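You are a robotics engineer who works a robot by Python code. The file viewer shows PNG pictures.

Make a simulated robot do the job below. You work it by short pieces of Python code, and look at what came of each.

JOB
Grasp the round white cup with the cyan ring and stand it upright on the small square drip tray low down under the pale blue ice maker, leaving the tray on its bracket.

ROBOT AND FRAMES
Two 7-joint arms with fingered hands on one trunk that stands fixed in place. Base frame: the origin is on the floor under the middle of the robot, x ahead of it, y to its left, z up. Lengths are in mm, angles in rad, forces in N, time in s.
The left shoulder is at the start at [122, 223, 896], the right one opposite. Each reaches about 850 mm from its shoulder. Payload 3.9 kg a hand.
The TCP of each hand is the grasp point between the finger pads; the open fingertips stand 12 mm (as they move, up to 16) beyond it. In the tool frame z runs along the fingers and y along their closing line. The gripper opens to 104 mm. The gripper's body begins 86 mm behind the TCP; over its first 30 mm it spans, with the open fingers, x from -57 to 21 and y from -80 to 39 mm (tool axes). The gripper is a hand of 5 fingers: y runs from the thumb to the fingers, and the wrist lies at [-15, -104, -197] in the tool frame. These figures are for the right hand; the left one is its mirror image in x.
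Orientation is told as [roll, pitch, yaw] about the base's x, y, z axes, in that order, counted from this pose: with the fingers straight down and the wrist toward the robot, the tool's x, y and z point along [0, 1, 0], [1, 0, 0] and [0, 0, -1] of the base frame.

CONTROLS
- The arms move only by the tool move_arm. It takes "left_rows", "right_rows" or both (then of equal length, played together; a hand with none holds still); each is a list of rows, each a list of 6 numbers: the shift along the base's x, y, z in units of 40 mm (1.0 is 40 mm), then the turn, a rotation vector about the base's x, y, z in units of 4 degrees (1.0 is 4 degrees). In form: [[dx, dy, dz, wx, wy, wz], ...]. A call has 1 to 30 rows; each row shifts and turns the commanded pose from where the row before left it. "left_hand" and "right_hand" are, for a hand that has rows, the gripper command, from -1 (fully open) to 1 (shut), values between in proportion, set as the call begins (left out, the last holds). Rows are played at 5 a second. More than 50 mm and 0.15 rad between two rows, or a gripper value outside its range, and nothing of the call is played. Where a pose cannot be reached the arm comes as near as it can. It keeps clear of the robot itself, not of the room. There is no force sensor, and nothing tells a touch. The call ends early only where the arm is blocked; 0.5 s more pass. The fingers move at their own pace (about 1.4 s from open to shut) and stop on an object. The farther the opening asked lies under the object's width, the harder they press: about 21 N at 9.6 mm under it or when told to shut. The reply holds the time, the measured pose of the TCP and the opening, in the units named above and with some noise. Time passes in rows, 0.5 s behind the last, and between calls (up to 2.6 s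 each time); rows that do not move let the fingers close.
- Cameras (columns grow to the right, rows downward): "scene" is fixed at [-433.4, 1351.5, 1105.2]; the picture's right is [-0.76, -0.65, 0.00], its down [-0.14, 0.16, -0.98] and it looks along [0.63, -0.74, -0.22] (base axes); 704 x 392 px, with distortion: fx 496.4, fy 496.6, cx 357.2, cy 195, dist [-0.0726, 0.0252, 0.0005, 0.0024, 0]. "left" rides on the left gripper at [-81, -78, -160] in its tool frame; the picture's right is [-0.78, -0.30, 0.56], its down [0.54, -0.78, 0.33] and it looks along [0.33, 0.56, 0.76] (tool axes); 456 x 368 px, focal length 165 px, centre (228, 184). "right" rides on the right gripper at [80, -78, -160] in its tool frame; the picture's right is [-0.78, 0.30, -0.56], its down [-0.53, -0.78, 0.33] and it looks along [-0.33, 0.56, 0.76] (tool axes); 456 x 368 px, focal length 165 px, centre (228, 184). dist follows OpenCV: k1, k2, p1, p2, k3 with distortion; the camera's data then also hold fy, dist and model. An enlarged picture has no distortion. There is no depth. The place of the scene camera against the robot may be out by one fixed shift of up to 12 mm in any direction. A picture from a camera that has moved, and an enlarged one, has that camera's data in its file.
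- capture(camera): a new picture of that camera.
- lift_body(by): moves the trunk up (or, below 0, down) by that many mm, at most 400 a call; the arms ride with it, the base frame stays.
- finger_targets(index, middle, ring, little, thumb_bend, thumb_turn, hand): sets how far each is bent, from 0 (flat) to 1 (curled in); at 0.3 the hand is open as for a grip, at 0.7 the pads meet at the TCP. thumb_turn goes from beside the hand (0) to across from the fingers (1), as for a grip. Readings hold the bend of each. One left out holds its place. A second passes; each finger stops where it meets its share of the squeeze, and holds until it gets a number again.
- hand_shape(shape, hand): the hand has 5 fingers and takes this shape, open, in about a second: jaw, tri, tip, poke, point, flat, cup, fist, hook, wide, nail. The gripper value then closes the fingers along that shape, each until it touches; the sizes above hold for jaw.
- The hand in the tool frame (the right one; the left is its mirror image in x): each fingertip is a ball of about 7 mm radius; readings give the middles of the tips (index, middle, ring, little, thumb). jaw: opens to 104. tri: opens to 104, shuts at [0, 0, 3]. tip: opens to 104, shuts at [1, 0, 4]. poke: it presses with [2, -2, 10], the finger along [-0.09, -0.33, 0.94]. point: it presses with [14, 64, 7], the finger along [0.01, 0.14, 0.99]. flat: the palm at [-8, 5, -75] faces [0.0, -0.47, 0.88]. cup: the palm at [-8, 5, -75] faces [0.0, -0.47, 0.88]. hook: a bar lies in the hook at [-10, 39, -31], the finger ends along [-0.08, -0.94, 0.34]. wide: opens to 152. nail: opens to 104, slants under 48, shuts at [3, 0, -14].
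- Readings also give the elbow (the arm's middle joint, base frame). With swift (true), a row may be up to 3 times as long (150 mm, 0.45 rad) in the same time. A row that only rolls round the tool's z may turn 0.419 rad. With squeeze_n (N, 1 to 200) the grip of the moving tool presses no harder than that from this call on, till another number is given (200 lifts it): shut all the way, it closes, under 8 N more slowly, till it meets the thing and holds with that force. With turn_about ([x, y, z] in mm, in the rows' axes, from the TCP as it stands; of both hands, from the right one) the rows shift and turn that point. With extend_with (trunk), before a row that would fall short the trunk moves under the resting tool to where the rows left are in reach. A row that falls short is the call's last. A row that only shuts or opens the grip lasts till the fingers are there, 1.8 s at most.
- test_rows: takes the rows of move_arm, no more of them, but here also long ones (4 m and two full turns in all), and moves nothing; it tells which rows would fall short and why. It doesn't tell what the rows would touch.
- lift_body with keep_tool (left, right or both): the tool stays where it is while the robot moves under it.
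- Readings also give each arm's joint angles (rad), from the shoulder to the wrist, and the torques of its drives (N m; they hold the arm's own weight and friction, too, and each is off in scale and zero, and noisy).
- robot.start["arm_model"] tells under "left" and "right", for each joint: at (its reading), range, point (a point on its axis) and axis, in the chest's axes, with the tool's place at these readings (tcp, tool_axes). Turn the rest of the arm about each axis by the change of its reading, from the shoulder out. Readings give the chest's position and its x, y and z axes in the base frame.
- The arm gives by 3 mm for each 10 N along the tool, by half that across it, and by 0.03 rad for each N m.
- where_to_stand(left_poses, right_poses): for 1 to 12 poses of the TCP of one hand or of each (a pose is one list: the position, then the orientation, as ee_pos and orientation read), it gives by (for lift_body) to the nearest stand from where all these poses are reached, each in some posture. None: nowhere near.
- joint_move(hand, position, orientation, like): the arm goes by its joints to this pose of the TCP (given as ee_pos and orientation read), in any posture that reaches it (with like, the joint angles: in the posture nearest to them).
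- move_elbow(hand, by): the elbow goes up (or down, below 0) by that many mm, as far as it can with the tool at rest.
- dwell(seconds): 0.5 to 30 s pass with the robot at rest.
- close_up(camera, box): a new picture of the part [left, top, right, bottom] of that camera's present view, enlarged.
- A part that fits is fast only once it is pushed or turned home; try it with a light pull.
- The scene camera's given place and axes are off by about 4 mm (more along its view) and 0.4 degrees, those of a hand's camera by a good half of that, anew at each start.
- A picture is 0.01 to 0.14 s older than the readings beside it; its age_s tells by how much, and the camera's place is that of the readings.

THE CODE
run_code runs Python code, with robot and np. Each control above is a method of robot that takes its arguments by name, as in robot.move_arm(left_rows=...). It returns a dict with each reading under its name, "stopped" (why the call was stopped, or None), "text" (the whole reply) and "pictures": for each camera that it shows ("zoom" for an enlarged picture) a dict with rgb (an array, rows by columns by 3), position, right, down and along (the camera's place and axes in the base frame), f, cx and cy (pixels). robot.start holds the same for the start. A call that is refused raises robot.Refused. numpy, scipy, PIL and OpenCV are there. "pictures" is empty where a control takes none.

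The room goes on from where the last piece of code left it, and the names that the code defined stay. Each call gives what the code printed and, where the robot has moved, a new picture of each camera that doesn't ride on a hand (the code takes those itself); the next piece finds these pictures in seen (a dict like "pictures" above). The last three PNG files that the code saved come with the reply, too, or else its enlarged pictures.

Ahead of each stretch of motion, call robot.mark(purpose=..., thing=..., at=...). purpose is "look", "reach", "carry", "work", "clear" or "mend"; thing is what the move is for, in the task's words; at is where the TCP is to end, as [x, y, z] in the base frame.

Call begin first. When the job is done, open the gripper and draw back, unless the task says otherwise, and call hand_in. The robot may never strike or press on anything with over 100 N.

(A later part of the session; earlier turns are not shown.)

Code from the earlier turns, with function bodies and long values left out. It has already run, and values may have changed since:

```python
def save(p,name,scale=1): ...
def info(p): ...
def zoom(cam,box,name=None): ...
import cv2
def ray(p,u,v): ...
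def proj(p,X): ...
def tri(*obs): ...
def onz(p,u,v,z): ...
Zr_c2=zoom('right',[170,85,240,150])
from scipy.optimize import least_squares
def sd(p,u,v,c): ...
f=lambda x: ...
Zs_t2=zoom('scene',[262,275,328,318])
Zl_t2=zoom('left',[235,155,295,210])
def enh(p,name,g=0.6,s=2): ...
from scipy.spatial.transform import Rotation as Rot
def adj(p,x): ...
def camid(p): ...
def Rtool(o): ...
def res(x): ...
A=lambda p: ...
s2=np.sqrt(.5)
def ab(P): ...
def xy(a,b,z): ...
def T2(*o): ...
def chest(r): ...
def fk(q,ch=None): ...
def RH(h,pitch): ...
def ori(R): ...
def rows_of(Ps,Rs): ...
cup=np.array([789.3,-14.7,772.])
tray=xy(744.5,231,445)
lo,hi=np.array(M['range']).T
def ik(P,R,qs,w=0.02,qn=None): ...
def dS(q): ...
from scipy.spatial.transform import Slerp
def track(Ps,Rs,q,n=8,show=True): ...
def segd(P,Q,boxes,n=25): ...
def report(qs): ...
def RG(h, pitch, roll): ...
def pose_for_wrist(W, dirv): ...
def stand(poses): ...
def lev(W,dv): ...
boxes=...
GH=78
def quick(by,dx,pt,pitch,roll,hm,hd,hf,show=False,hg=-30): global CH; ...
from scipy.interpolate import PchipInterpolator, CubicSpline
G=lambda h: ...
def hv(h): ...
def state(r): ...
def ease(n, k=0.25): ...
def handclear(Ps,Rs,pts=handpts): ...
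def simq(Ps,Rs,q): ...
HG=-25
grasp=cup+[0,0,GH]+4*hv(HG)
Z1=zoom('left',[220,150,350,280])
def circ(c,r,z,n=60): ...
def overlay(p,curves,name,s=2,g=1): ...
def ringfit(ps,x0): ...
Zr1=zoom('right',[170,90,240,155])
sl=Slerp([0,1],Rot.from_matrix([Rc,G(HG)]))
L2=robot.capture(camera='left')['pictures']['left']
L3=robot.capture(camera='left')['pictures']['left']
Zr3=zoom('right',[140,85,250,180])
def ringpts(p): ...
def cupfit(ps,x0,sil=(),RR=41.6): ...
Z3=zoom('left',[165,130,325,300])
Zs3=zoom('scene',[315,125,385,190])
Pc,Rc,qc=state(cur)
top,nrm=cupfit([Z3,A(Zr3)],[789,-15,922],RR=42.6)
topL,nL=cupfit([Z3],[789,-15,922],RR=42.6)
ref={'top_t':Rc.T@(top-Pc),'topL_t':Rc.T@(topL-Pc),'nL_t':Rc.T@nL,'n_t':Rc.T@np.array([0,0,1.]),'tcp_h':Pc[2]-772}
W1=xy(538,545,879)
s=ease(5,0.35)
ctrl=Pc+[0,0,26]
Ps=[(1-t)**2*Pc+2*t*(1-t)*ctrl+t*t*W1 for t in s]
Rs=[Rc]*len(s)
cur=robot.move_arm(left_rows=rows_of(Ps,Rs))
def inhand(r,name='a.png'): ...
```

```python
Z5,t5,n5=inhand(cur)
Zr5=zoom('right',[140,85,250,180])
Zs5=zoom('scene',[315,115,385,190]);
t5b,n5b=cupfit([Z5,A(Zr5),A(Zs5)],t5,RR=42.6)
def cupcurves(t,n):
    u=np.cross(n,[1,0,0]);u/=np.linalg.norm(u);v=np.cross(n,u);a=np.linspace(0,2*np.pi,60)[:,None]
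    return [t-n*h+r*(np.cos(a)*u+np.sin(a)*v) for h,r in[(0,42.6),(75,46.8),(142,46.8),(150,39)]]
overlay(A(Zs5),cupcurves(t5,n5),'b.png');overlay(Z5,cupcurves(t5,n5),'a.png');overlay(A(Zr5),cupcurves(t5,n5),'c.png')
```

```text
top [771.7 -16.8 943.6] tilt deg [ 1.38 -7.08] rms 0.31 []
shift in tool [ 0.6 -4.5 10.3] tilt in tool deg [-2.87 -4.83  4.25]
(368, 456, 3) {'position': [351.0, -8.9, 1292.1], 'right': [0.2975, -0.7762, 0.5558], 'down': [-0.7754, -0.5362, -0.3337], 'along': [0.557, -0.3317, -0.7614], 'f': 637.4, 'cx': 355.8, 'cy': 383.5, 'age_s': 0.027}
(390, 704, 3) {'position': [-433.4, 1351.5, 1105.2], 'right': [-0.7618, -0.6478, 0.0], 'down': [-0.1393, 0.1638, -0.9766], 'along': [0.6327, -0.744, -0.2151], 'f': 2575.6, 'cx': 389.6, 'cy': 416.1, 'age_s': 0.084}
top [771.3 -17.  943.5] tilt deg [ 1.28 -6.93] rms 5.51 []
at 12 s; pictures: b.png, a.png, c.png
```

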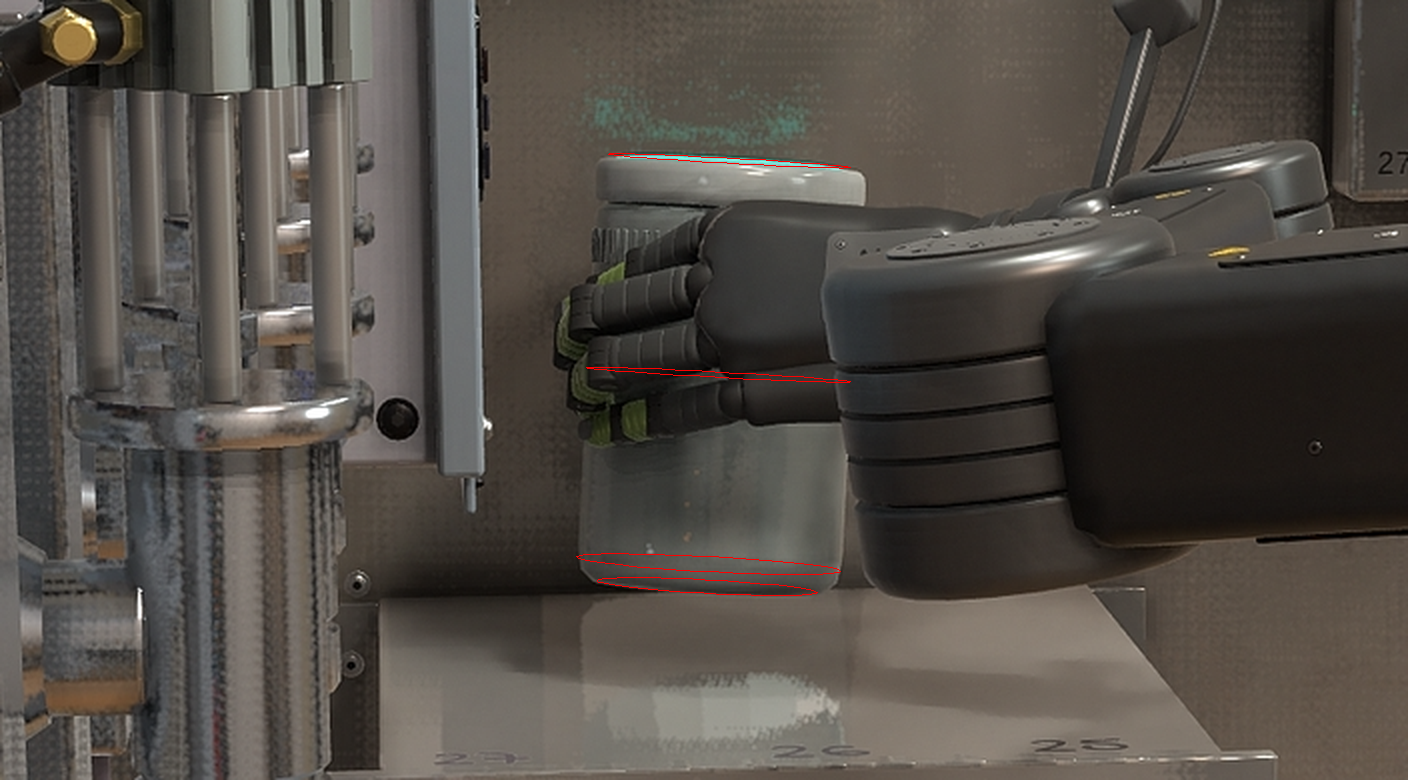

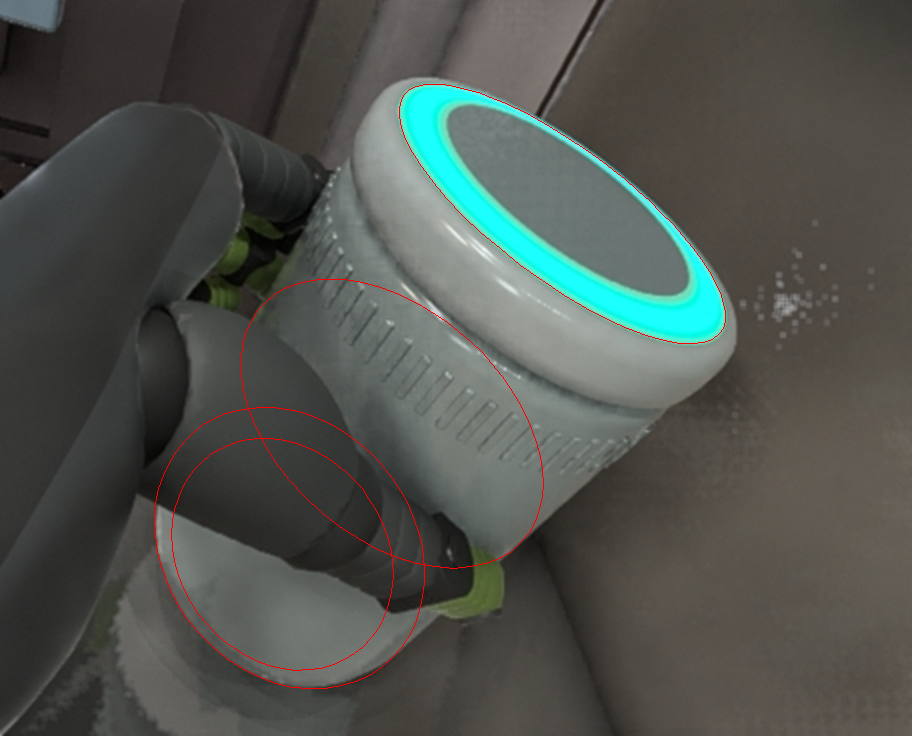

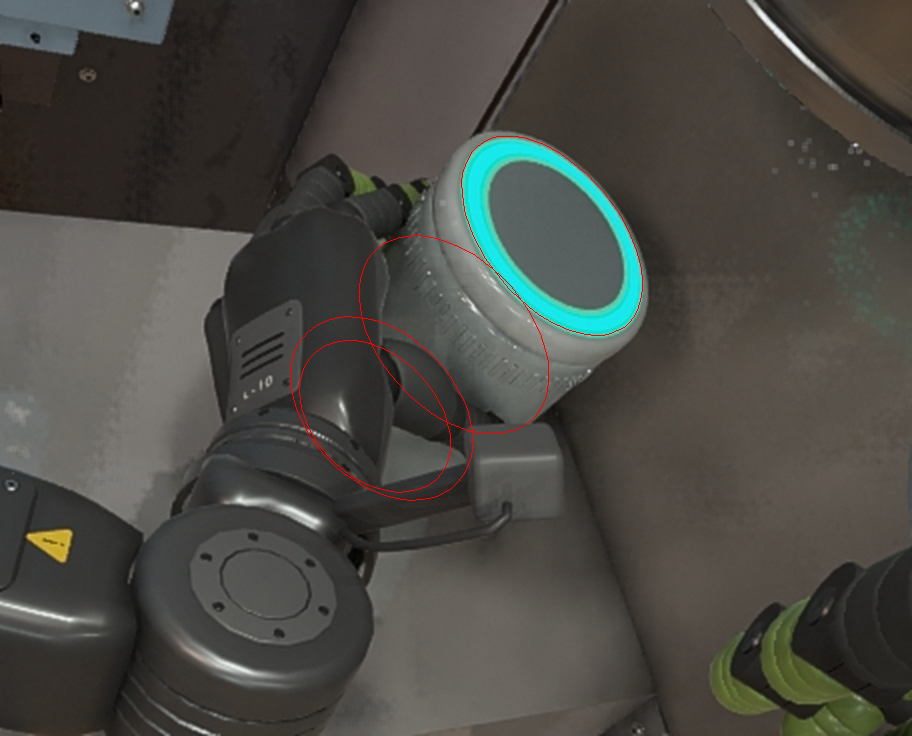

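```python
CH=chest(cur);Pc,Rc,qc=state(cur)
def hold(r,t,n):
    P,R,_=state(r);n=n+np.array([0.005,0,0]);n/=np.linalg.norm(n)
    return R.T@(t-150*n-P),R.T@n
B_t,N_t=hold(cur,t5,n5);print(B_t,N_t)
n_now=Rc@N_t;fix=np.cross(n_now,[0,0,1.]);fix=fix/np.linalg.norm(fix)*np.arccos(n_now[2])
def U(h,k): return Rot.from_euler('z',h+25,degrees=True).as_matrix()@Rot.from_rotvec(fix*k).as_matrix()@Rc
B0=Pc+Rc@B_t;print('bottom now',ab(B0))
def spline_path(W,n,k=0.18):
    W=np.array(W,float);d=np.r_[0,np.cumsum(np.linalg.norm(np.diff(W[:,:3],axis=0),axis=1))]
    f=PchipInterpolator(d,W);return f(ease(n,k)*d[-1]),d[-1]
def cupclear(Ps,Rs):
    a=np.linspace(0,2*np.pi,16,endpoint=False)[:,None];u=np.cross(N_t,[0,1,0]);u/=np.linalg.norm(u);v=np.cross(N_t,u)
    pts=np.vstack([B_t+N_t*h+47*(np.cos(a)*u+np.sin(a)*v) for h in(0,75,150)]);return handclear(Ps,Rs,pts)
boxes['tray']=([676,168,425],[880,295,458])
hpc=np.array([[-14,62,-5],[-20,72,-35],[12,70,-20],[36,70,-20],[36,70,-45],[52,62,-28],[56,62,-50],[-24,60,-75],[58,55,-80],[-24,39,-116],[58,39,-116],[-24,-70,-116],[58,-70,-116],[0,-65,0],[0,-70,-60],[-81,-78,-160],[-105,-90,-165],[60,-104,-197],[60,-130,-170]],float)
def build(W,n):
    X,L=spline_path(W,n);Rs=[U(x[3],x[4]) for x in X];Ps=[xy(*x[:3])-R@B_t for x,R in zip(X,Rs)];return Ps,Rs,L
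for hf,k1 in[(10,0.3),(14,0.3),(14,1)]:
    W=[list(ab(B0))+[-25,0],[532,440,808,-25,0.1*k1],[532,330,810,-22,0.3*k1],[541,264,795,-16,0.5*k1],[562,240,720,-6,0.7*k1],[590,232,600,hf-6,0.9*k1],[610,231,505,hf,.3+.7*k1],[625,231,476,hf,1]]
    Ps,Rs,L=build(W,28)
    Pf=[Ps[-1],xy(744.5,231,472)-Rs[-1]@B_t,xy(744.5,231,443)-Rs[-1]@B_t];Rf=[Rs[-1]]*3
    qs=simq(Ps,Rs,qc);print('---',hf,k1,L);report(qs);print('hand',handclear(Ps,Rs,hpc),'cup',cupclear(Ps,Rs))
    report(track(Pf,Rf,qs[-1],n=4))
    print(robot.test_rows(left_rows=rows_of(Ps,Rs)+rows_of(Pf,Rf))['text'][:300])
```

```text
[ 74.46150656 -16.20610861  32.9476343 ] [-0.92535583  0.1517935  -0.34738354]
bottom now [543.7 541.5 794.8]
--- 10 0.3 616.0367836395571
{'upper-table': 79, 'upper-clearcup': 89, 'upper-ice': 103, 'upper-pumps': 92, 'fore-table': 84, 'fore-ice': 103, 'fore-pumps': 92} min [ 0.62  0.2  -1.66  1.41 -0.86 -2.    2.61] max [ 1.73  0.86 -0.92  2.39  0.07 -1.41  3.  ]
hand {'table': 313, 'clearcup': 318, 'ice': 20, 'pumps': 125, 'shelf': 51, 'chute': 77, 'tray': 87} cup {'table': 400, 'clearcup': 476, 'ice': 15, 'pumps': 174, 'shelf': 10, 'chute': 49, 'tray': 18}
0 0.5 [ 0.66  0.45 -0.81  1.35 -0.85 -1.34  3.  ] err 0.0 elbow ab [399.8 -95.2 683. ] wrist [466.6 187.2 595.6] 517
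0 1.0 [ 0.72  0.41 -0.68  1.16 -0.89 -1.15  3.  ] err 0.0 elbow ab [406.2 -74.8 687.4] wrist [526.4 187.2 593.6] 549
1 0.5 [ 0.68  0.33 -0.55  1.1  -1.01 -1.07  3.  ] err 0.0 elbow ab [386.2 -63.6 675.8] wrist [526.4 187.2 579.1] 559
1 1.0 [ 0.65  0.22 -0.36  1.03 -1.2  -0.95  3.  ] err 0.1 elbow ab [359.8 -45.6 664.4] wrist [526.4 187.2 564.7] 569
{'upper-table': 82, 'upper-clearcup': 91, 'fore-table': 88} min [ 0.64  0.22 -0.86  1.03 -1.2  -1.43  3.  ] max [ 0.72  0.45 -0.36  1.43 -0.85 -0.95  3.  ]
every row is in reach
left fingertips at the last pose, as now bent (base frame): [[686.0, 415.0, 536.0], [679.0, 411.0, 520.0], [670.0, 411.0, 507.0], [652.0, 412.0, 498.0], [690.0, 312.0, 516.0]]
--- 14 0.3 616.0367836395571
{'upper-table': 92, 'upper-clearcup': 93, 'upper-ice': 103, 'upper-pumps': 92, 'fore-table': 99, 'fore-ice': 103, 'fore-pumps': 92, 'fore-shelf': 120} min [ 0.64  0.2  -1.6   1.41 -0.86 -2.01  2.61] max [ 1.73  0.86 -0.91  2.39  0.07 -1.41  3.  ]
hand {'table': 313, 'clearcup': 317, 'ice': 20, 'pumps': 126, 'shelf': 48, 'chute': 80, 'tray': 90} cup {'table': 400, 'clearcup': 476, 'ice': 15, 'pumps': 174, 'shelf': 10, 'chute': 50, 'tray': 19}
0 0.5 [ 0.68  0.4  -0.8   1.31 -0.85 -1.4   3.  ] err 0.0 elbow ab [395.8 -80.3 680.5] wrist [464.1 202.5 595.6] 524
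0 1.0 [ 0.74  0.36 -0.67  1.12 -0.9  -1.21  3.  ] err 0.0 elbow ab [402.2 -59.3 685.9] wrist [523.8 202.5 593.6] 556
1 0.5 [ 0.7   0.28 -0.53  1.05 -1.04 -1.12  3.  ] err 0.0 elbow ab [381.3 -47.2 674.9] wrist [523.8 202.5 579.1] 565
1 1.0 [ 0.67  0.16 -0.3   0.98 -1.26 -0.99  3.  ] err 0.1 elbow ab [352.1 -26.5 664.4] wrist [523.8 202.5 564.7] 575
{'upper-table': 95, 'upper-clearcup': 94, 'fore-table': 103, 'fore-shelf': 128} min [ 0.66  0.16 -0.86  0.98 -1.26 -1.49  3.  ] max [ 0.74  0.41 -0.3   1.39 -0.85 -0.99  3.  ]
every row is in reach
left fingertips at the last pose, as now bent (base frame): [[682.0, 415.0, 536.0], [676.0, 410.0, 520.0], [667.0, 410.0, 507.0], [649.0, 409.0, 498.0], [693.0, 312.0, 516.0]]
--- 14 1 616.0367836395571
{'upper-table': 90, 'upper-clearcup': 93, 'upper-ice': 104, 'upper-pumps': 93, 'fore-table': 92, 'fore-ice': 104, 'fore-pumps': 93, 'fore-shelf': 128} min [ 0.64  0.2  -1.61  1.41 -0.86 -2.01  2.61] max [ 1.73  0.88 -0.91  2.4   0.07 -1.41  3.  ]
hand {'table': 308, 'clearcup': 314, 'ice': 20, 'pumps': 121, 'shelf': 53, 'chute': 83, 'tray': 90} cup {'table': 400, 'clearcup': 476, 'ice': 13, 'pumps': 163, 'shelf': 10, 'chute': 50, 'tray': 19}
0 0.5 [ 0.68  0.4  -0.8   1.31 -0.85 -1.4   3.  ] err 0.0 elbow ab [395.8 -80.3 680.5] wrist [464.1 202.5 595.6] 524
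0 1.0 [ 0.74  0.36 -0.67  1.12 -0.9  -1.21  3.  ] err 0.0 elbow ab [402.2 -59.3 685.9] wrist [523.8 202.5 593.6] 556
1 0.5 [ 0.7   0.28 -0.53  1.05 -1.04 -1.12  3.  ] err 0.0 elbow ab [381.3 -47.2 674.9] wrist [523.8 202.5 579.1] 565
1 1.0 [ 0.67  0.16 -0.3   0.98 -1.26 -0.99  3.  ] err 0.1 elbow ab [352.1 -26.5 664.4] wrist [523.8 202.5 564.7] 575
{'upper-table': 95, 'upper-clearcup': 94, 'fore-table': 103, 'fore-shelf': 128} min [ 0.66  0.16 -0.86  0.98 -1.26 -1.49  3.  ] max [ 0.74  0.41 -0.3   1.39 -0.85 -0.99  3.  ]
every row is in reach
left fingertips at the last pose, as now bent (base frame): [[682.0, 415.0, 536.0], [676.0, 410.0, 520.0], [667.0, 410.0, 507.0], [649.0, 409.0, 498.0], [694.0, 312.0, 516.0]]
at 12 s; pictures: scene
```

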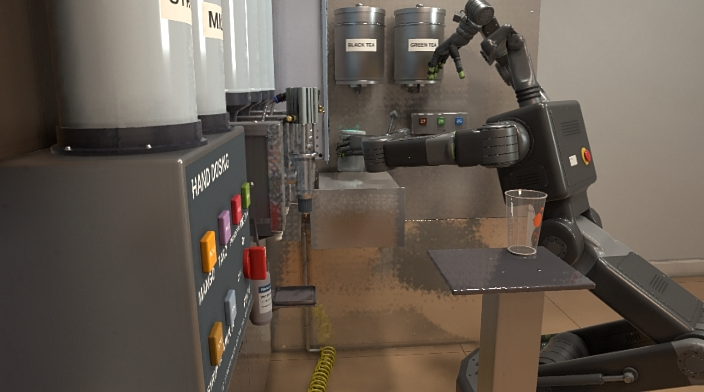

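```python
hf=15
W=[list(ab(B0))+[-25,0],[524,445,810,-25,0.15],[522,335,812,-23,0.35],[528,266,796,-18,0.5],[541,241,720,-9,0.7],[580,232,600,5,0.9],[607,231,510,13,1],[622,231,478,hf,1]]
Ps,Rs,L=build(W,28)
Pf=[Ps[-1],xy(744.5,231,472)-Rs[-1]@B_t,xy(744.5,231,443)-Rs[-1]@B_t];Rf=[Rs[-1]]*3
qs=simq(Ps,Rs,qc);report(qs);print('hand',handclear(Ps,Rs,hpc),'cup',cupclear(Ps[2:],Rs[2:]))
for i in range(0,28,2): print(i,np.round(qs[i],2),ab(fk(qs[i])[2][3]),ab(Ps[i+1]+Rs[i+1]@B_t))
report(track(Pf,Rf,qs[-1],n=4));print('hand',handclear(Pf,Rf,hpc),'cup',cupclear(Pf[:2],Rf[:2]))
rows2=rows_of(Ps,Rs);print(max(np.linalg.norm(x[:3])*40 for x in rows2),max(np.linalg.norm(x[3:])*4 for x in rows2))
print(robot.test_rows(left_rows=rows2+rows_of(Pf,Rf))['text'][:300])
```

```text
{'upper-table': 86, 'upper-clearcup': 93, 'upper-ice': 103, 'upper-pumps': 93, 'fore-table': 87, 'fore-ice': 103, 'fore-pumps': 93, 'fore-shelf': 124} min [ 0.65  0.2  -1.65  1.41 -0.85 -2.01  2.61] max [ 1.73  0.87 -0.92  2.43  0.07 -1.41  3.  ]
hand {'table': 302, 'clearcup': 305, 'ice': 35, 'pumps': 126, 'shelf': 53, 'chute': 84, 'tray': 94} cup {'table': 394, 'clearcup': 465, 'ice': 34, 'pumps': 164, 'shelf': 12, 'chute': 52, 'tray': 21}
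0 [ 1.73  0.2  -1.49  1.41  0.06 -1.41  2.61] [485.2 106.7 917.2] [542.9 539.  795.4]
2 [ 1.73  0.26 -1.48  1.52  0.06 -1.47  2.61] [495.5  92.3 917.5] [537.1 518.5 799.9]
4 [ 1.73  0.36 -1.48  1.73  0.07 -1.57  2.62] [512.7  63.3 918. ] [527.5 477.2 807.2]
6 [ 1.72  0.49 -1.47  1.94  0.07 -1.65  2.63] [530.5  22.8 916.9] [523.3 424.3 810.6]
8 [ 1.7   0.63 -1.46  2.14  0.07 -1.72  2.65] [542.5 -19.4 915.7] [522.2 370.2 811.8]
10 [ 1.68  0.76 -1.46  2.31  0.06 -1.79  2.68] [548.7 -63.1 914.6] [522.6 315.2 810.6]
12 [ 1.63  0.87 -1.48  2.43  0.01 -1.87  2.74] [548.4 -99.3 907.4] [528.1 265.5 795.6]
14 [ 1.52  0.86 -1.57  2.41 -0.14 -1.95  2.84] [ 543.  -103.6  881.8] [536.  245.9 747.8]
16 [ 1.41  0.82 -1.64  2.29 -0.26 -2.    2.95] [534.7 -97.  853.2] [547.9 237.9 693.9]
18 [ 1.25  0.77 -1.58  2.14 -0.35 -1.99  3.  ] [518.4 -95.9 814.2] [565.3 233.7 642.8]
20 [ 1.04  0.69 -1.41  1.95 -0.48 -1.93  3.  ] [489.1 -99.2 766.4] [582.5 231.8 591.6]
22 [ 0.84  0.59 -1.22  1.74 -0.63 -1.83  3.  ] [448.5 -98.8 720.6] [597.1 231.1 539.7]
24 [ 0.71  0.47 -1.04  1.56 -0.76 -1.7   3.  ] [410.  -93.3 689.6] [611.3 231.  499.6]
26 [ 0.65  0.41 -0.94  1.46 -0.84 -1.62  3.  ] [388.8 -87.8 676.2] [620.8 231.  480.4]
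0 0.5 [ 0.69  0.39 -0.81  1.31 -0.85 -1.43  3.  ] err 0.0 elbow ab [395.5 -77.2 680.5] wrist [462.1 206.4 596.6] 525
0 1.0 [ 0.75  0.35 -0.66  1.11 -0.9  -1.22  3.  ] err 0.0 elbow ab [400.9 -55.2 685.6] wrist [523.4 206.4 593.6] 557
1 0.5 [ 0.71  0.27 -0.52  1.04 -1.05 -1.14  3.  ] err 0.0 elbow ab [379.7 -42.8 674.8] wrist [523.4 206.4 579.1] 567
1 1.0 [ 0.67  0.14 -0.28  0.97 -1.28 -1.    3.  ] err 0.1 elbow ab [349.4 -20.9 664.4] wrist [523.4 206.4 564.7] 577
{'upper-table': 98, 'upper-clearcup': 95, 'fore-table': 106, 'fore-shelf': 124} min [ 0.67  0.14 -0.87  0.97 -1.28 -1.52  3.  ] max [ 0.75  0.4  -0.28  1.38 -0.85 -1.    3.  ]
hand {'table': 362, 'clearcup': 433, 'ice': 153, 'pumps': 163, 'shelf': 54, 'chute': 58, 'tray': 45} cup {'table': 424, 'clearcup': 519, 'ice': 214, 'pumps': 192, 'shelf': 53, 'chute': 15, 'tray': 14}
30.723557151083458 3.188285806580376
every row is in reach
left fingertips at the last pose, as now bent (base frame): [[681.0, 415.0, 536.0], [675.0, 410.0, 520.0], [666.0, 409.0, 507.0], [648.0, 409.0, 498.0], [695.0, 312.0, 516.0]]
at 12 s; pictures: scene
```

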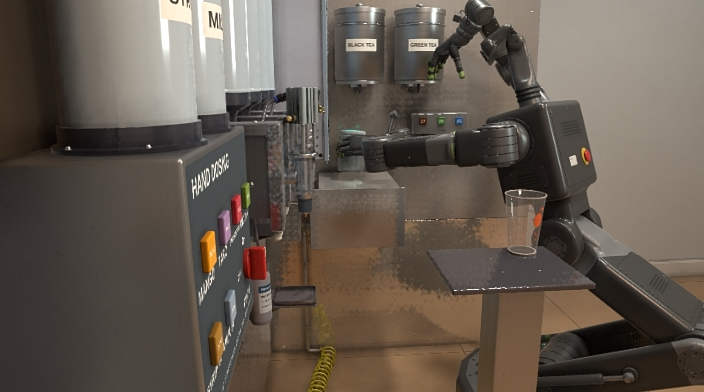

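```python
hi0,lo0=hi.copy(),lo.copy()
for m in(0.05,0.1,0.2):
    hi=hi0.copy();hi[6]-=m;lo=lo0.copy();lo[5]+=min(m,0.1)
    qq=simq(Ps,Rs,qc);print(m,end=' ');report(qq)
hi,lo=hi0,lo0
```

```text
0.05 {'upper-table': 80, 'upper-clearcup': 92, 'upper-ice': 103, 'upper-pumps': 93, 'fore-table': 81, 'fore-ice': 103, 'fore-pumps': 93, 'fore-shelf': 124} min [ 0.59  0.2  -1.57  1.41 -0.93 -1.96  2.61] max [ 1.73  0.87 -0.81  2.43  0.07 -1.41  2.95]
0.1 {'upper-table': 75, 'upper-clearcup': 90, 'upper-ice': 103, 'upper-pumps': 93, 'fore-table': 76, 'fore-ice': 103, 'fore-pumps': 93, 'fore-shelf': 124} min [ 0.53  0.2  -1.49  1.41 -1.03 -1.91  2.61] max [ 1.73  0.87 -0.69  2.43  0.07 -1.41  2.9 ]
0.2 {'upper-table': 66, 'upper-clearcup': 87, 'upper-ice': 103, 'upper-pumps': 93, 'fore-table': 67, 'fore-ice': 103, 'fore-pumps': 93, 'fore-shelf': 124} min [ 0.41  0.11 -1.49  1.41 -1.25 -1.91  2.61] max [ 1.73  0.87 -0.41  2.43  0.07 -1.26  2.8 ]
at 12 s; pictures: none, as the robot has not moved
```

```python
robot.mark(purpose='carry',thing='round white cup with the cyan ring',at=[float(v) for v in Pf[-1]])
cur=robot.move_arm(left_rows=rows2);print(cur['text']);print('pred',Ps[-1].round(1),ori(Rs[-1]).round(3),qs[-1].round(2))
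Z6,t6,n6=inhand(cur);print('bottom',ab(t6-150*n6))
L6=robot.capture(camera='left')['pictures']['left'];save(L6,'a.png',2)
Zs6=zoom('scene',[255,225,385,325]);overlay(A(Zs6),cupcurves(t6,n6),'b.png',g=.7)
Zr6=zoom('right',[20,70,150,200]);overlay(A(Zr6),cupcurves(t6,n6),'c.png',g=.7)
```

```text
time: 18.2
left_ee_pos: [596.0, 277.3, 561.0]
left_orientation: [-1.213, -0.147, 1.734]
left_finger_gap: 91.6
left_shape: wide
left_bend: [0.34, 0.41, 0.43, 0.43, 0.33, 0.98]
left_fingertips: [[-4.4, 50.9, 5.3], [10.9, 45.1, 4.5], [27.0, 43.3, 0.3], [42.4, 43.9, -13.3], [0.7, -54.2, 2.3]]
left_joint angles: [0.555, 0.33, -0.768, 1.459, -0.972, -1.517, 2.934]
left_joint torques: [11.46, 2.18, 2.88, 5.93, -1.84, -0.3, -0.04]
left_elbow: [187.3, 315.8, 659.5]
right_ee_pos: [428.6, -87.8, 1132.0]
right_orientation: [0.004, 0.0, 0.003]
right_finger_gap: 104.0
right_shape: jaw
right_bend: [0.3, 0.3, 0.3, 0.3, 0.3, 0.97]
right_fingertips: [[5.8, 57.6, 3.0], [-10.6, 59.5, 4.5], [-28.5, 58.9, 0.4], [-42.5, 57.1, -19.4], [0.0, -58.8, 2.2]]
right_joint angles: [2.583, 0.475, -1.154, 1.686, 1.689, -2.004, 1.25]
right_joint torques: [9.15, -0.9, 5.4, -2.24, -0.71, 0.25, -0.08]
right_elbow: [314.6, -356.5, 1162.3]
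left joints allow a turn about the tool's z of: [6.283, -1.396]
trunk travel left (down, up): [-100.0, 291.0]
chest position: [59.0, 0.1, 972.3]
chest axes: [[0.9547, -0.0001, -0.2977], [0.0, 1.0, -0.0003], [0.2977, 0.0003, 0.9547]]
pred [597.9 279.3 560.8] [-1.212 -0.152  1.739] [ 0.65  0.4  -0.92  1.45 -0.85 -1.6   3.  ]
top [605.1 276.4 626.8] tilt deg [2.19 0.3 ] rms 0.33 []
shift in tool [ 0.5 -3.8 14.8] tilt in tool deg [-3.74 -5.06  6.62]
bottom [618.8 229.  476.9]
(390, 704, 3) {'position': [-433.4, 1351.5, 1105.2], 'right': [-0.7618, -0.6478, 0.0], 'down': [-0.1393, 0.1638, -0.9766], 'along': [0.6327, -0.744, -0.2151], 'f': 1916.9, 'cx': 497.5, 'cy': -115.9, 'age_s': 0.048}
(368, 456, 3) {'position': [350.7, -7.6, 1292.9], 'right': [0.2975, -0.7768, 0.5552], 'down': [-0.7756, -0.5357, -0.3339], 'along': [0.5568, -0.3312, -0.7618], 'f': 465.8, 'cx': 632.8, 'cy': 322.7, 'age_s': 0.024}
at 18 s; pictures: scene, a.png, b.png, c.png
```

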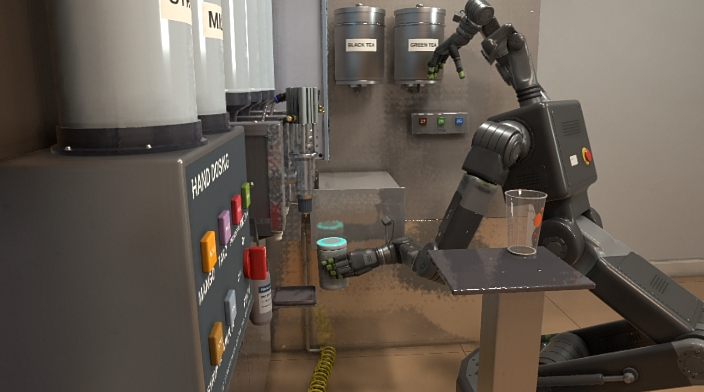

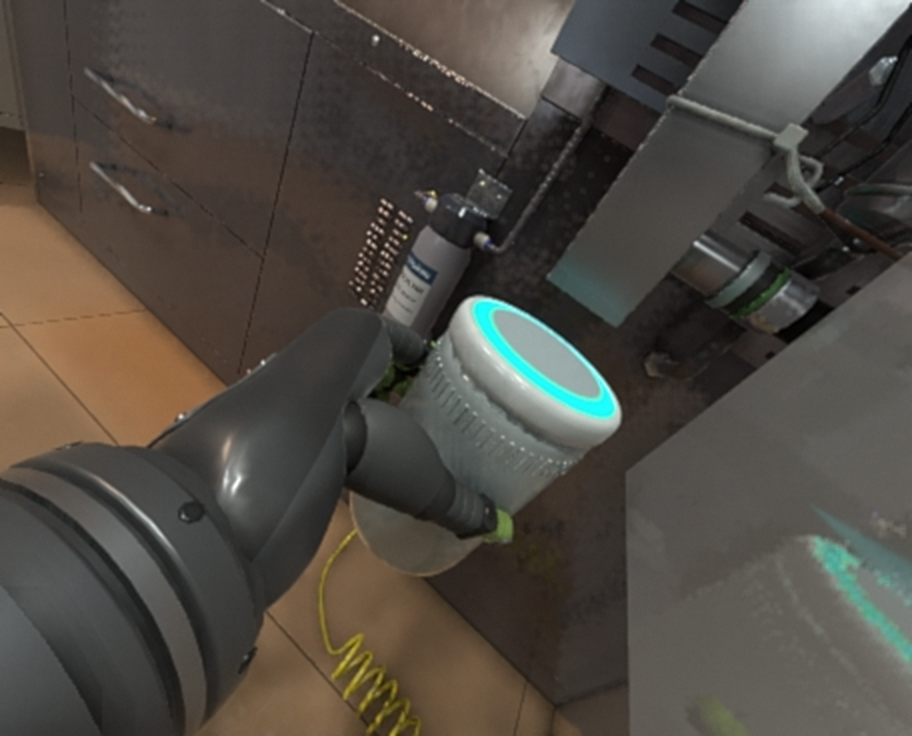

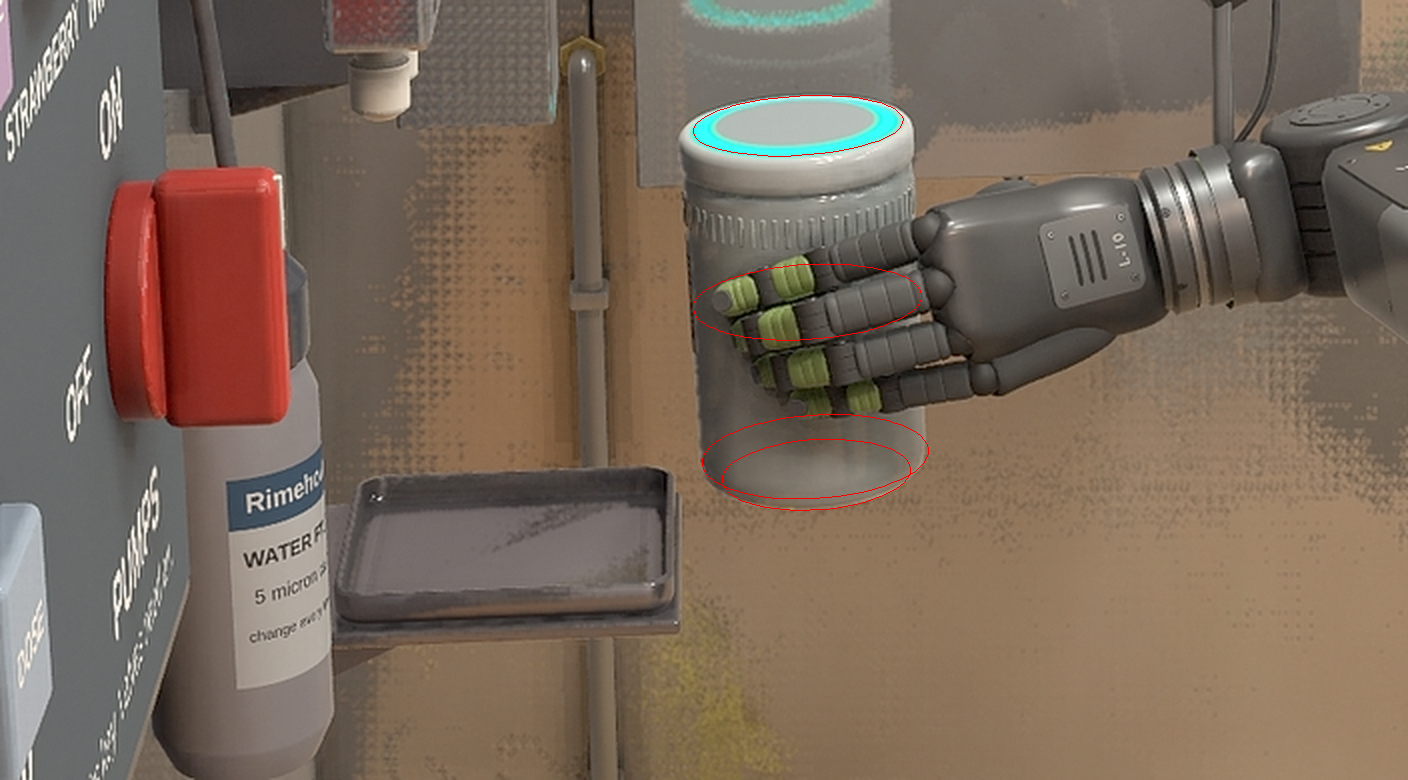

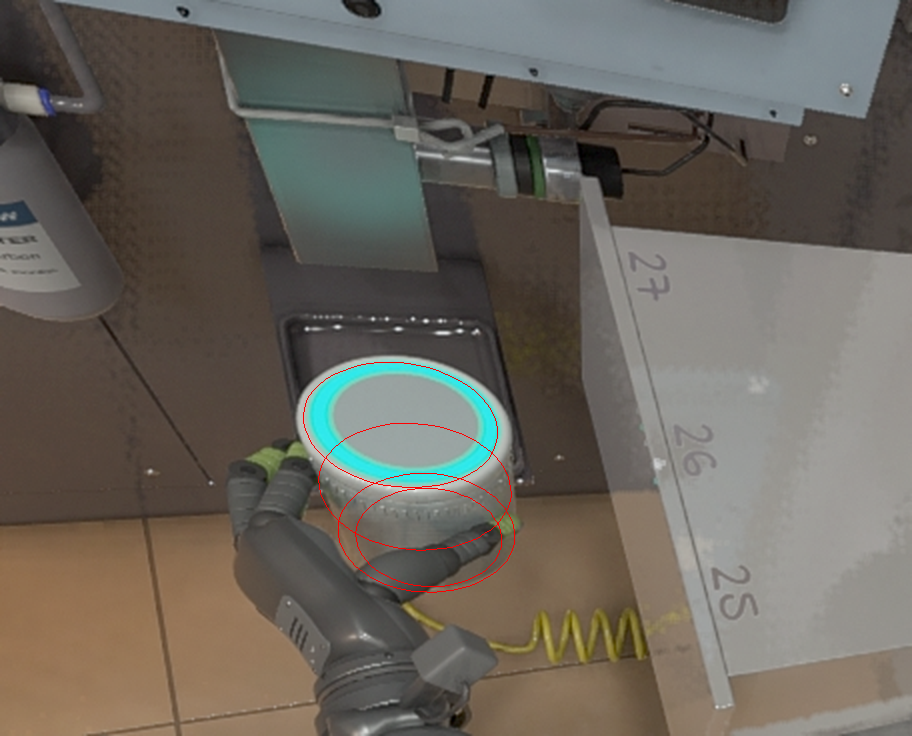

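```python
print('chute L',T2((L6,549/2,277/2),(Zr6,296/2,262/2),(Zs6,555/2,120/2),(Zl_t2,130,107)))
print('chute R',T2((L6,619/2,326/2),(Zr6,439/2,271/2),(Zl_t2,166,8)))
o,d=ray(A(Zs6),402/2,127/2);t=(202-ab(o)[1])/((d[0]-d[1])*s2);print('chute back',ab(o+t*d))
def rrect(ca,cb,ha,hb,z,r=12):
    P=[]
    for sa,sb,t0 in[(1,1,0),(-1,1,90),(-1,-1,180),(1,-1,270)]:
        for t in np.radians(t0+np.linspace(0,90,8)):P.append(xy(ca+sa*(ha-r)+r*np.cos(t),cb+sb*(hb-r)+r*np.sin(t),z))
    return np.array(P+P[:1])
tc=[rrect(744.5,231,65.5,60,457),rrect(744.5,231,60,55,445,8)]
overlay(A(Zs_t2),tc,'a.png',g=.7);overlay(A(Zr6),tc,'b.png',g=.7);overlay(A(Zl_t2),tc,'c.png',g=.7)
CH=chest(cur);Pc,Rc,qc=state(cur)
B_t,N_t=hold(cur,t6,n6);n_now=Rc@N_t;fix=np.cross(n_now,[0,0,1.]);fix=fix/np.linalg.norm(fix)*np.arccos(n_now[2]);print(np.degrees(fix))
B0=Pc+Rc@B_t;print(ab(B0))
def U(h,k): return Rot.from_euler('z',h,degrees=True).as_matrix()@Rot.from_rotvec(fix*k).as_matrix()@Rc
for dh in(0,-5):
    W=[list(ab(B0))+[0,0],[665,231,473,dh*.4,0.5],[725,231,471,dh*.9,0.95],[742,231,466,dh,1],[744.5,231,455,dh,1],[744.5,231,444,dh,1]]
    Ps,Rs,L=build(W,12)
    qs=simq(Ps,Rs,qc);report(qs);print('hand',handclear(Ps,Rs,hpc),qs[-1].round(2))
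    print(robot.test_rows(left_rows=rows_of(Ps,Rs))['text'][:200])
```

```text
chute L (array([651.4, 367.4, 641.8]), array([720.4, 200.8, 641.8]), [0.6, 0.5, 0.3, 0.2])
chute R (array([695.1, 323.8, 641.4]), array([720.5, 262.5, 641.4]), [1.0, 1.3, 0.7])
chute back [780.2 202.  640.5]
[ 0.29524316 -2.47212963  0.        ]
[618.2 228.4 477. ]
err 3.3466388029524077
err 4.779338372204807
{'upper-table': 93, 'upper-clearcup': 90, 'fore-table': 108, 'fore-shelf': 124} min [ 0.56 -0.01 -0.77  0.98 -1.57 -1.51  2.94] max [ 0.66  0.34  0.02  1.44 -0.95 -0.83  3.  ]
hand {'table': 361, 'clearcup': 431, 'ice': 164, 'pumps': 164, 'shelf': 54, 'chute': 60, 'tray': 44} [ 0.64 -0.01  0.02  0.98 -1.57 -0.83  3.  ]
left hand would fall short: row 11 (row 11: joint 7 at its end (1 is at the shoulder); short by 7.0 mm and 0.0 rad; another posture of the arm reaches the last pose; with extend_with the robot looks f
err 2.969049501034802
{'upper-table': 93, 'upper-clearcup': 90, 'fore-table': 106, 'fore-shelf': 125} min [ 0.56  0.02 -0.77  1.02 -1.57 -1.5   2.94] max [ 0.63  0.37  0.02  1.45 -0.94 -0.73  3.  ]
hand {'table': 361, 'clearcup': 431, 'ice': 164, 'pumps': 161, 'shelf': 54, 'chute': 60, 'tray': 44} [ 0.6   0.02  0.02  1.02 -1.57 -0.73  3.  ]
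left hand would fall short: row 11 (row 11: joint 7 at its end (1 is at the shoulder); short by 4.0 mm and 0.0 rad; another posture of the arm reaches the last pose; with extend_with the robot looks f
at 18 s; pictures: scene, a.png, b.png, c.png
```

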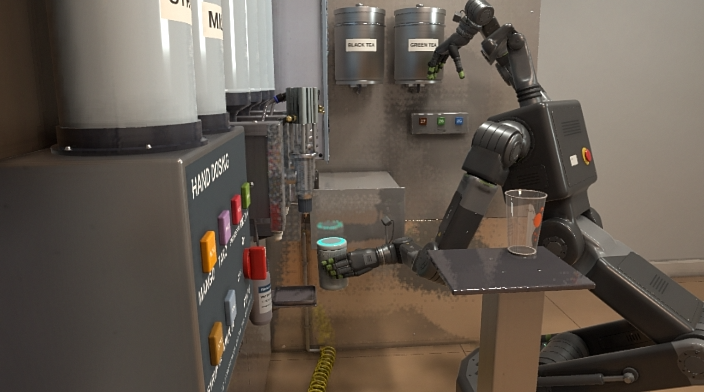

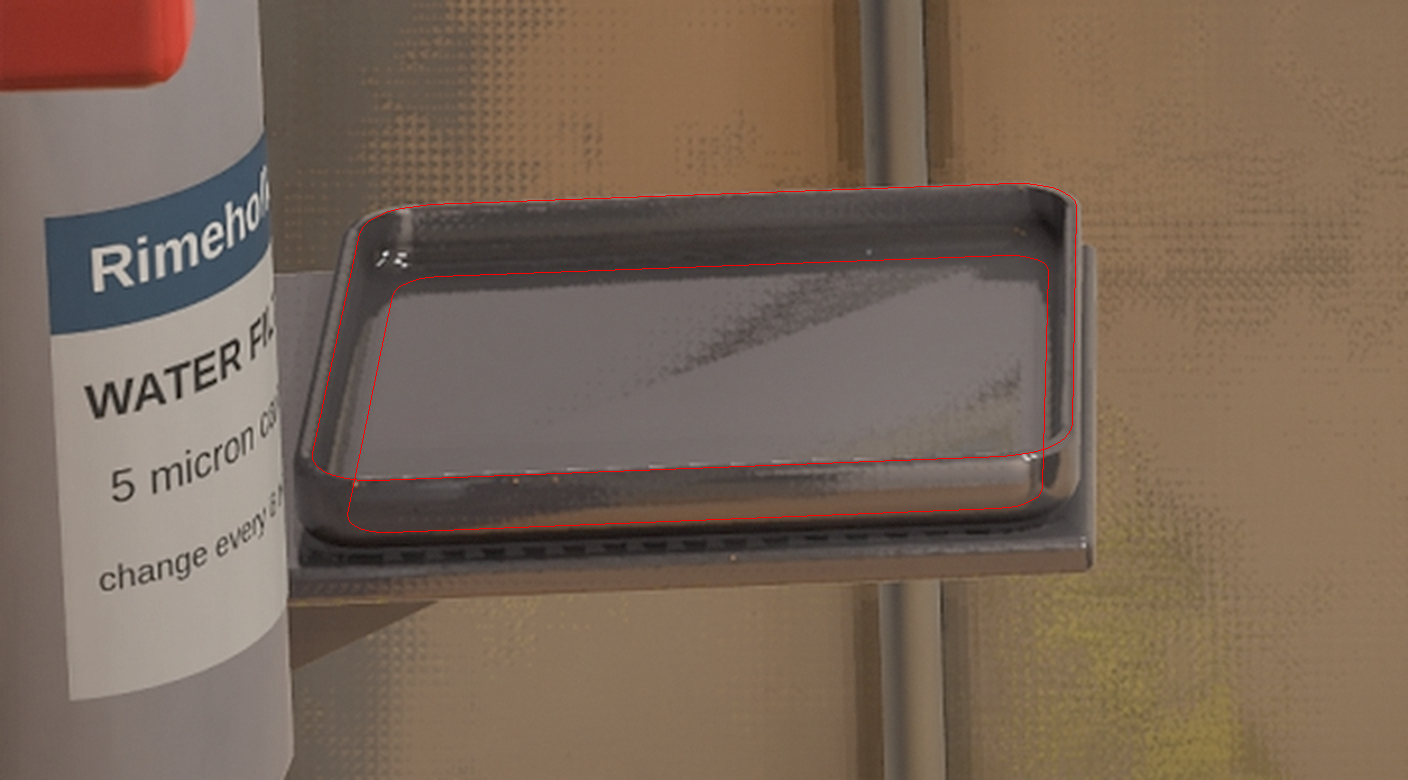

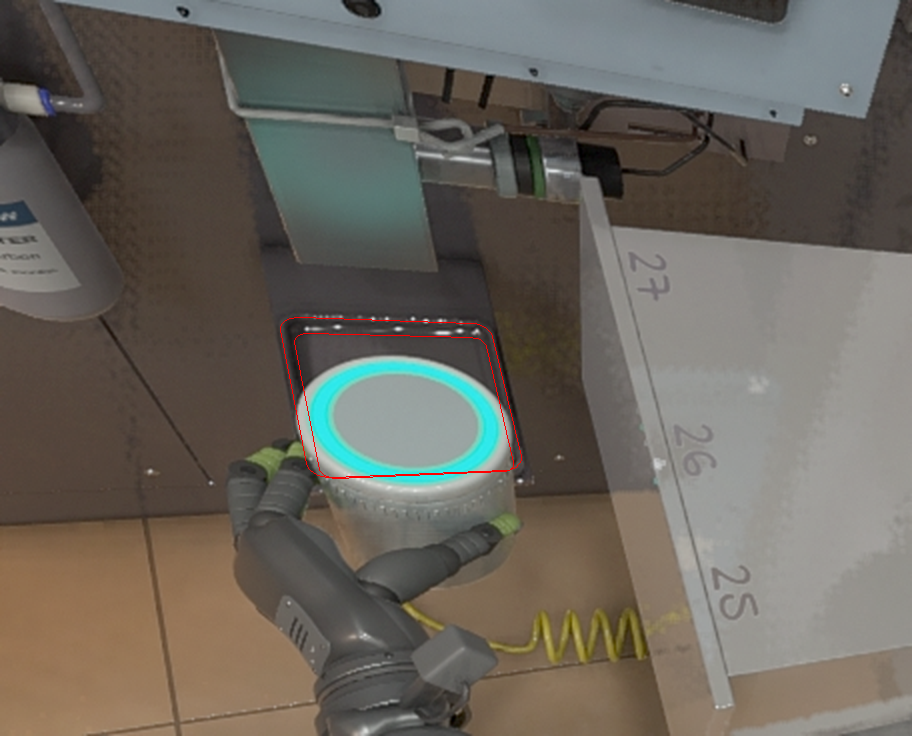

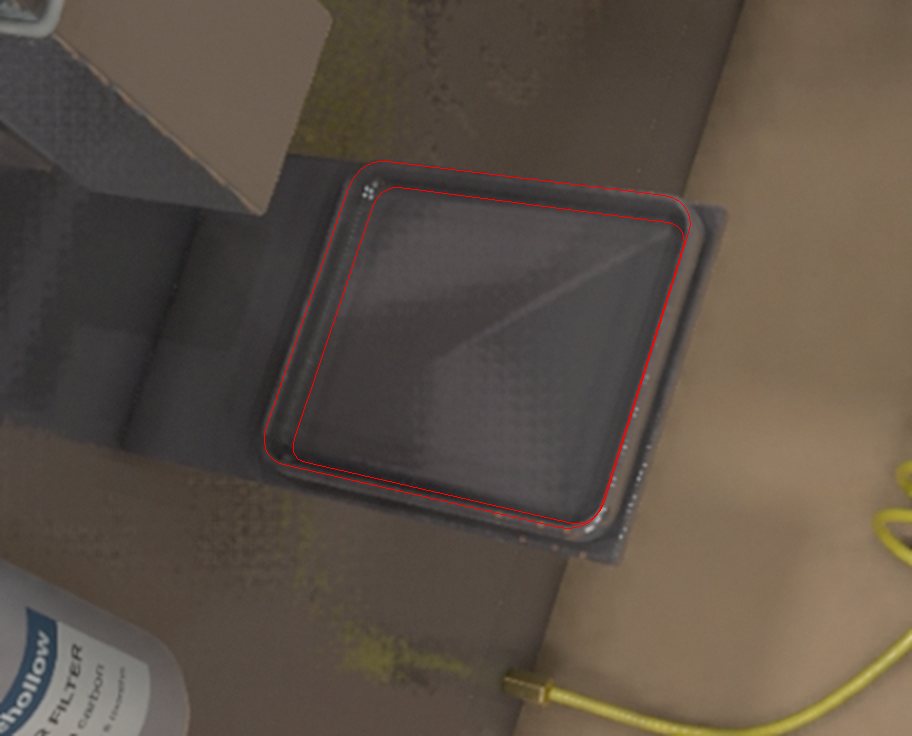

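```python
for dh in(0,-6,-12):
  for k in(1,0.7,0.5,0.3):
    W=[list(ab(B0))+[0,0],[665,231,475,dh*.3,0.5*k],[725,231,473,dh*.85,0.95*k],[742,231,467,dh,k],[745,231,455,dh,k],[745,231,442,dh,k]]
    Ps,Rs,L=build(W,12)
    print(dh,k,end=' ');qs=simq(Ps,Rs,qc);report(qs)
    print('   ',robot.test_rows(left_rows=rows_of(Ps,Rs))['text'][:110].replace('\n',' '))
```

```text
0 1 err 4.193750044452805
err 5.6675776156623625
{'upper-table': 93, 'upper-clearcup': 90, 'fore-table': 108, 'fore-shelf': 124} min [ 0.56 -0.01 -0.77  0.97 -1.57 -1.51  2.94] max [ 0.67  0.35  0.02  1.45 -0.94 -0.83  3.  ]
    left hand would fall short: row 11 (row 11: joint 7 at its end (1 is at the shoulder); short by 8.0 mm and 0.0
0 0.7 err 2.1266057985205484
err 3.5917847431889283
{'upper-table': 93, 'upper-clearcup': 90, 'fore-table': 108, 'fore-shelf': 123} min [ 0.56 -0.   -0.77  0.96 -1.57 -1.51  2.94] max [ 0.69  0.35  0.02  1.45 -0.93 -0.83  3.  ]
    left hand would fall short: row 11 (row 11: joint 7 at its end (1 is at the shoulder); short by 4.0 mm and 0.0
0 0.5 err 2.2178795455137523
{'upper-table': 93, 'upper-clearcup': 90, 'fore-table': 108, 'fore-shelf': 123} min [ 0.56 -0.   -0.77  0.95 -1.57 -1.51  2.94] max [ 0.7   0.36  0.01  1.45 -0.92 -0.84  3.  ]
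    every row is in reach left fingertips at the last pose, as now bent (base frame): [[683.0, 417.0, 535.0], [679
0 0.3 {'upper-table': 93, 'upper-clearcup': 90, 'fore-table': 108, 'fore-shelf': 123} min [ 0.56  0.01 -0.77  0.95 -1.54 -1.51  2.94] max [ 0.71  0.36 -0.02  1.45 -0.9  -0.85  3.  ]
    every row is in reach left fingertips at the last pose, as now bent (base frame): [[684.0, 417.0, 535.0], [680
-6 1 err 2.149974120143667
err 3.580496840298667
{'upper-table': 93, 'upper-clearcup': 90, 'fore-table': 105, 'fore-shelf': 125} min [ 0.56  0.03 -0.77  1.03 -1.57 -1.5   2.94] max [ 0.63  0.38  0.03  1.45 -0.93 -0.71  3.  ]
    left hand would fall short: row 11 (row 11: joint 7 at its end (1 is at the shoulder); short by 4.0 mm and 0.0
-6 0.7 {'upper-table': 93, 'upper-clearcup': 90, 'fore-table': 104, 'fore-shelf': 125} min [ 0.56  0.04 -0.77  1.02 -1.56 -1.5   2.94] max [ 0.65  0.39  0.01  1.45 -0.92 -0.72  3.  ]
    every row is in reach left fingertips at the last pose, as now bent (base frame): [[688.0, 417.0, 535.0], [684
-6 0.5 {'upper-table': 93, 'upper-clearcup': 90, 'fore-table': 104, 'fore-shelf': 125} min [ 0.56  0.08 -0.77  1.01 -1.48 -1.5   2.94] max [ 0.67  0.39 -0.07  1.45 -0.91 -0.76  3.  ]
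    every row is in reach left fingertips at the last pose, as now bent (base frame): [[689.0, 417.0, 535.0], [684
-6 0.3 {'upper-table': 93, 'upper-clearcup': 90, 'fore-table': 103, 'fore-shelf': 125} min [ 0.56  0.15 -0.77  1.01 -1.35 -1.5   2.94] max [ 0.68  0.41 -0.2   1.45 -0.89 -0.84  3.  ]
    every row is in reach left fingertips at the last pose, as now bent (base frame): [[690.0, 417.0, 535.0], [685
-12 1 err 2.7291135015116676
{'upper-table': 86, 'upper-clearcup': 89, 'fore-table': 94, 'fore-shelf': 126} min [ 0.56  0.06 -0.77  1.07 -1.57 -1.5   2.94] max [ 0.61  0.4   0.04  1.45 -0.93 -0.58  3.  ]
    every row is in reach left fingertips at the last pose, as now bent (base frame): [[692.0, 417.0, 535.0], [688
-12 0.7 {'upper-table': 85, 'upper-clearcup': 90, 'fore-table': 91, 'fore-shelf': 126} min [ 0.56  0.09 -0.77  1.06 -1.53 -1.5   2.94] max [ 0.63  0.42 -0.    1.45 -0.92 -0.61  3.  ]
    every row is in reach left fingertips at the last pose, as now bent (base frame): [[694.0, 417.0, 535.0], [689
-12 0.5 {'upper-table': 84, 'upper-clearcup': 90, 'fore-table': 90, 'fore-shelf': 126} min [ 0.56  0.16 -0.77  1.06 -1.4  -1.5   2.94] max [ 0.64  0.44 -0.14  1.45 -0.9  -0.69  3.  ]
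    every row is in reach left fingertips at the last pose, as now bent (base frame): [[694.0, 417.0, 535.0], [689
-12 0.3 {'upper-table': 84, 'upper-clearcup': 90, 'fore-table': 88, 'fore-shelf': 126} min [ 0.56  0.22 -0.77  1.06 -1.3  -1.5   2.94] max [ 0.65  0.45 -0.24  1.45 -0.89 -0.75  3.  ]
    every row is in reach left fingertips at the last pose, as now bent (base frame): [[695.0, 417.0, 535.0], [690
at 18 s; pictures: scene
```

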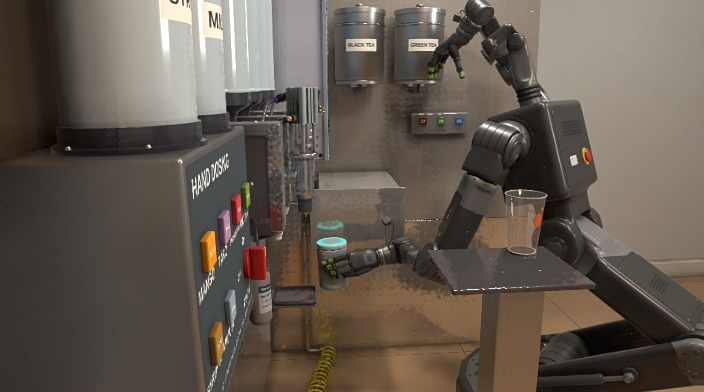

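```python
dh,k=-8,0.55
W=[list(ab(B0))+[0,0],[665,230.5,475,dh*.35,0.5*k],[722,231,473,dh*.85,0.95*k],[745,231,466,dh,k]]
X,L=spline_path(W,9,0.3);Rs=[U(x[3],x[4]) for x in X];Ps=[xy(*x[:3])-R@B_t for x,R in zip(X,Rs)]
print('cup',cupclear(Ps,Rs))
robot.mark(purpose='carry',thing='round white cup with the cyan ring',at=[float(v) for v in xy(745,231,445)-Rs[-1]@B_t])
cur=robot.move_arm(left_rows=rows_of(Ps,Rs));print(cur['text']);print('pred',Ps[-1].round(1),ori(Rs[-1]).round(3))
Z7,t7,n7=inhand(cur);print('bottom',ab(t7-150*n7))
L7=robot.capture(camera='left')['pictures']['left'];overlay(L7,tc,'a.png',g=.7)
Zs7=zoom('scene',[255,225,345,320]);overlay(A(Zs7),cupcurves(t7,n7)+tc,'b.png',g=.7)
Zr7=zoom('right',[30,90,130,180]);overlay(A(Zr7),cupcurves(t7,n7)[:1]+tc,'c.png',g=.7)
```

```text
cup {'table': 426, 'clearcup': 521, 'ice': 214, 'pumps': 193, 'shelf': 50, 'chute': 13, 'tray': 7}
time: 20.4
left_ee_pos: [686.3, 366.4, 550.6]
left_orientation: [-1.231, -0.144, 1.599]
left_finger_gap: 92.2
left_shape: wide
left_bend: [0.34, 0.4, 0.43, 0.43, 0.33, 0.99]
left_fingertips: [[-5.3, 50.9, 4.4], [10.9, 45.1, 4.5], [27.0, 43.3, 0.3], [42.4, 43.9, -13.3], [1.7, -53.1, 3.0]]
left_joint angles: [0.663, 0.365, -0.553, 1.147, -1.009, -1.019, 3.002]
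left_joint torques: [13.3, 4.82, 3.35, 5.99, -1.48, -0.47, -0.04]
left_elbow: [219.1, 331.6, 678.0]
right_ee_pos: [428.7, -87.0, 1131.6]
right_orientation: [0.004, 0.0, 0.003]
right_finger_gap: 104.0
right_shape: jaw
right_bend: [0.3, 0.3, 0.3, 0.3, 0.3, 0.97]
right_fingertips: [[5.8, 57.6, 3.0], [-10.6, 59.5, 4.5], [-28.5, 58.9, 0.4], [-42.5, 57.1, -19.4], [0.0, -58.8, 2.2]]
right_joint angles: [2.583, 0.475, -1.152, 1.688, 1.689, -2.004, 1.251]
right_joint torques: [9.26, -1.14, 5.19, -2.04, -0.72, 0.27, -0.07]
right_elbow: [314.6, -356.5, 1162.3]
left joints allow a turn about the tool's z of: [4.189, -4.014]
trunk travel left (down, up): [-100.0, 291.0]
chest position: [59.2, 0.4, 972.4]
chest axes: [[0.9546, -0.0002, -0.2977], [0.0, 1.0, -0.0006], [0.2977, 0.0006, 0.9546]]
pred [685.7 365.5 549.9] [-1.237 -0.146  1.598]
top [699.5 362.5 615.9] tilt deg [ 2.63 -0.53] rms 0.35 []
shift in tool [-1.  -6.  20.1] tilt in tool deg [-4.27 -5.77  7.95]
bottom [747.1 232.5 466.1]
(390, 704, 3) {'position': [-433.4, 1351.5, 1105.2], 'right': [-0.7618, -0.6478, 0.0], 'down': [-0.1393, 0.1638, -0.9766], 'along': [0.6327, -0.744, -0.2151], 'f': 2019.8, 'cx': 586.6, 'cy': -122.1, 'age_s': 0.091}
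(368, 456, 3) {'position': [350.6, -7.2, 1293.0], 'right': [0.2974, -0.7766, 0.5554], 'down': [-0.7756, -0.5358, -0.3338], 'along': [0.5568, -0.3315, -0.7617], 'f': 672.8, 'cx': 833.2, 'cy': 384.4, 'age_s': 0.034}
at 20 s; pictures: scene, a.png, b.png, c.png
```

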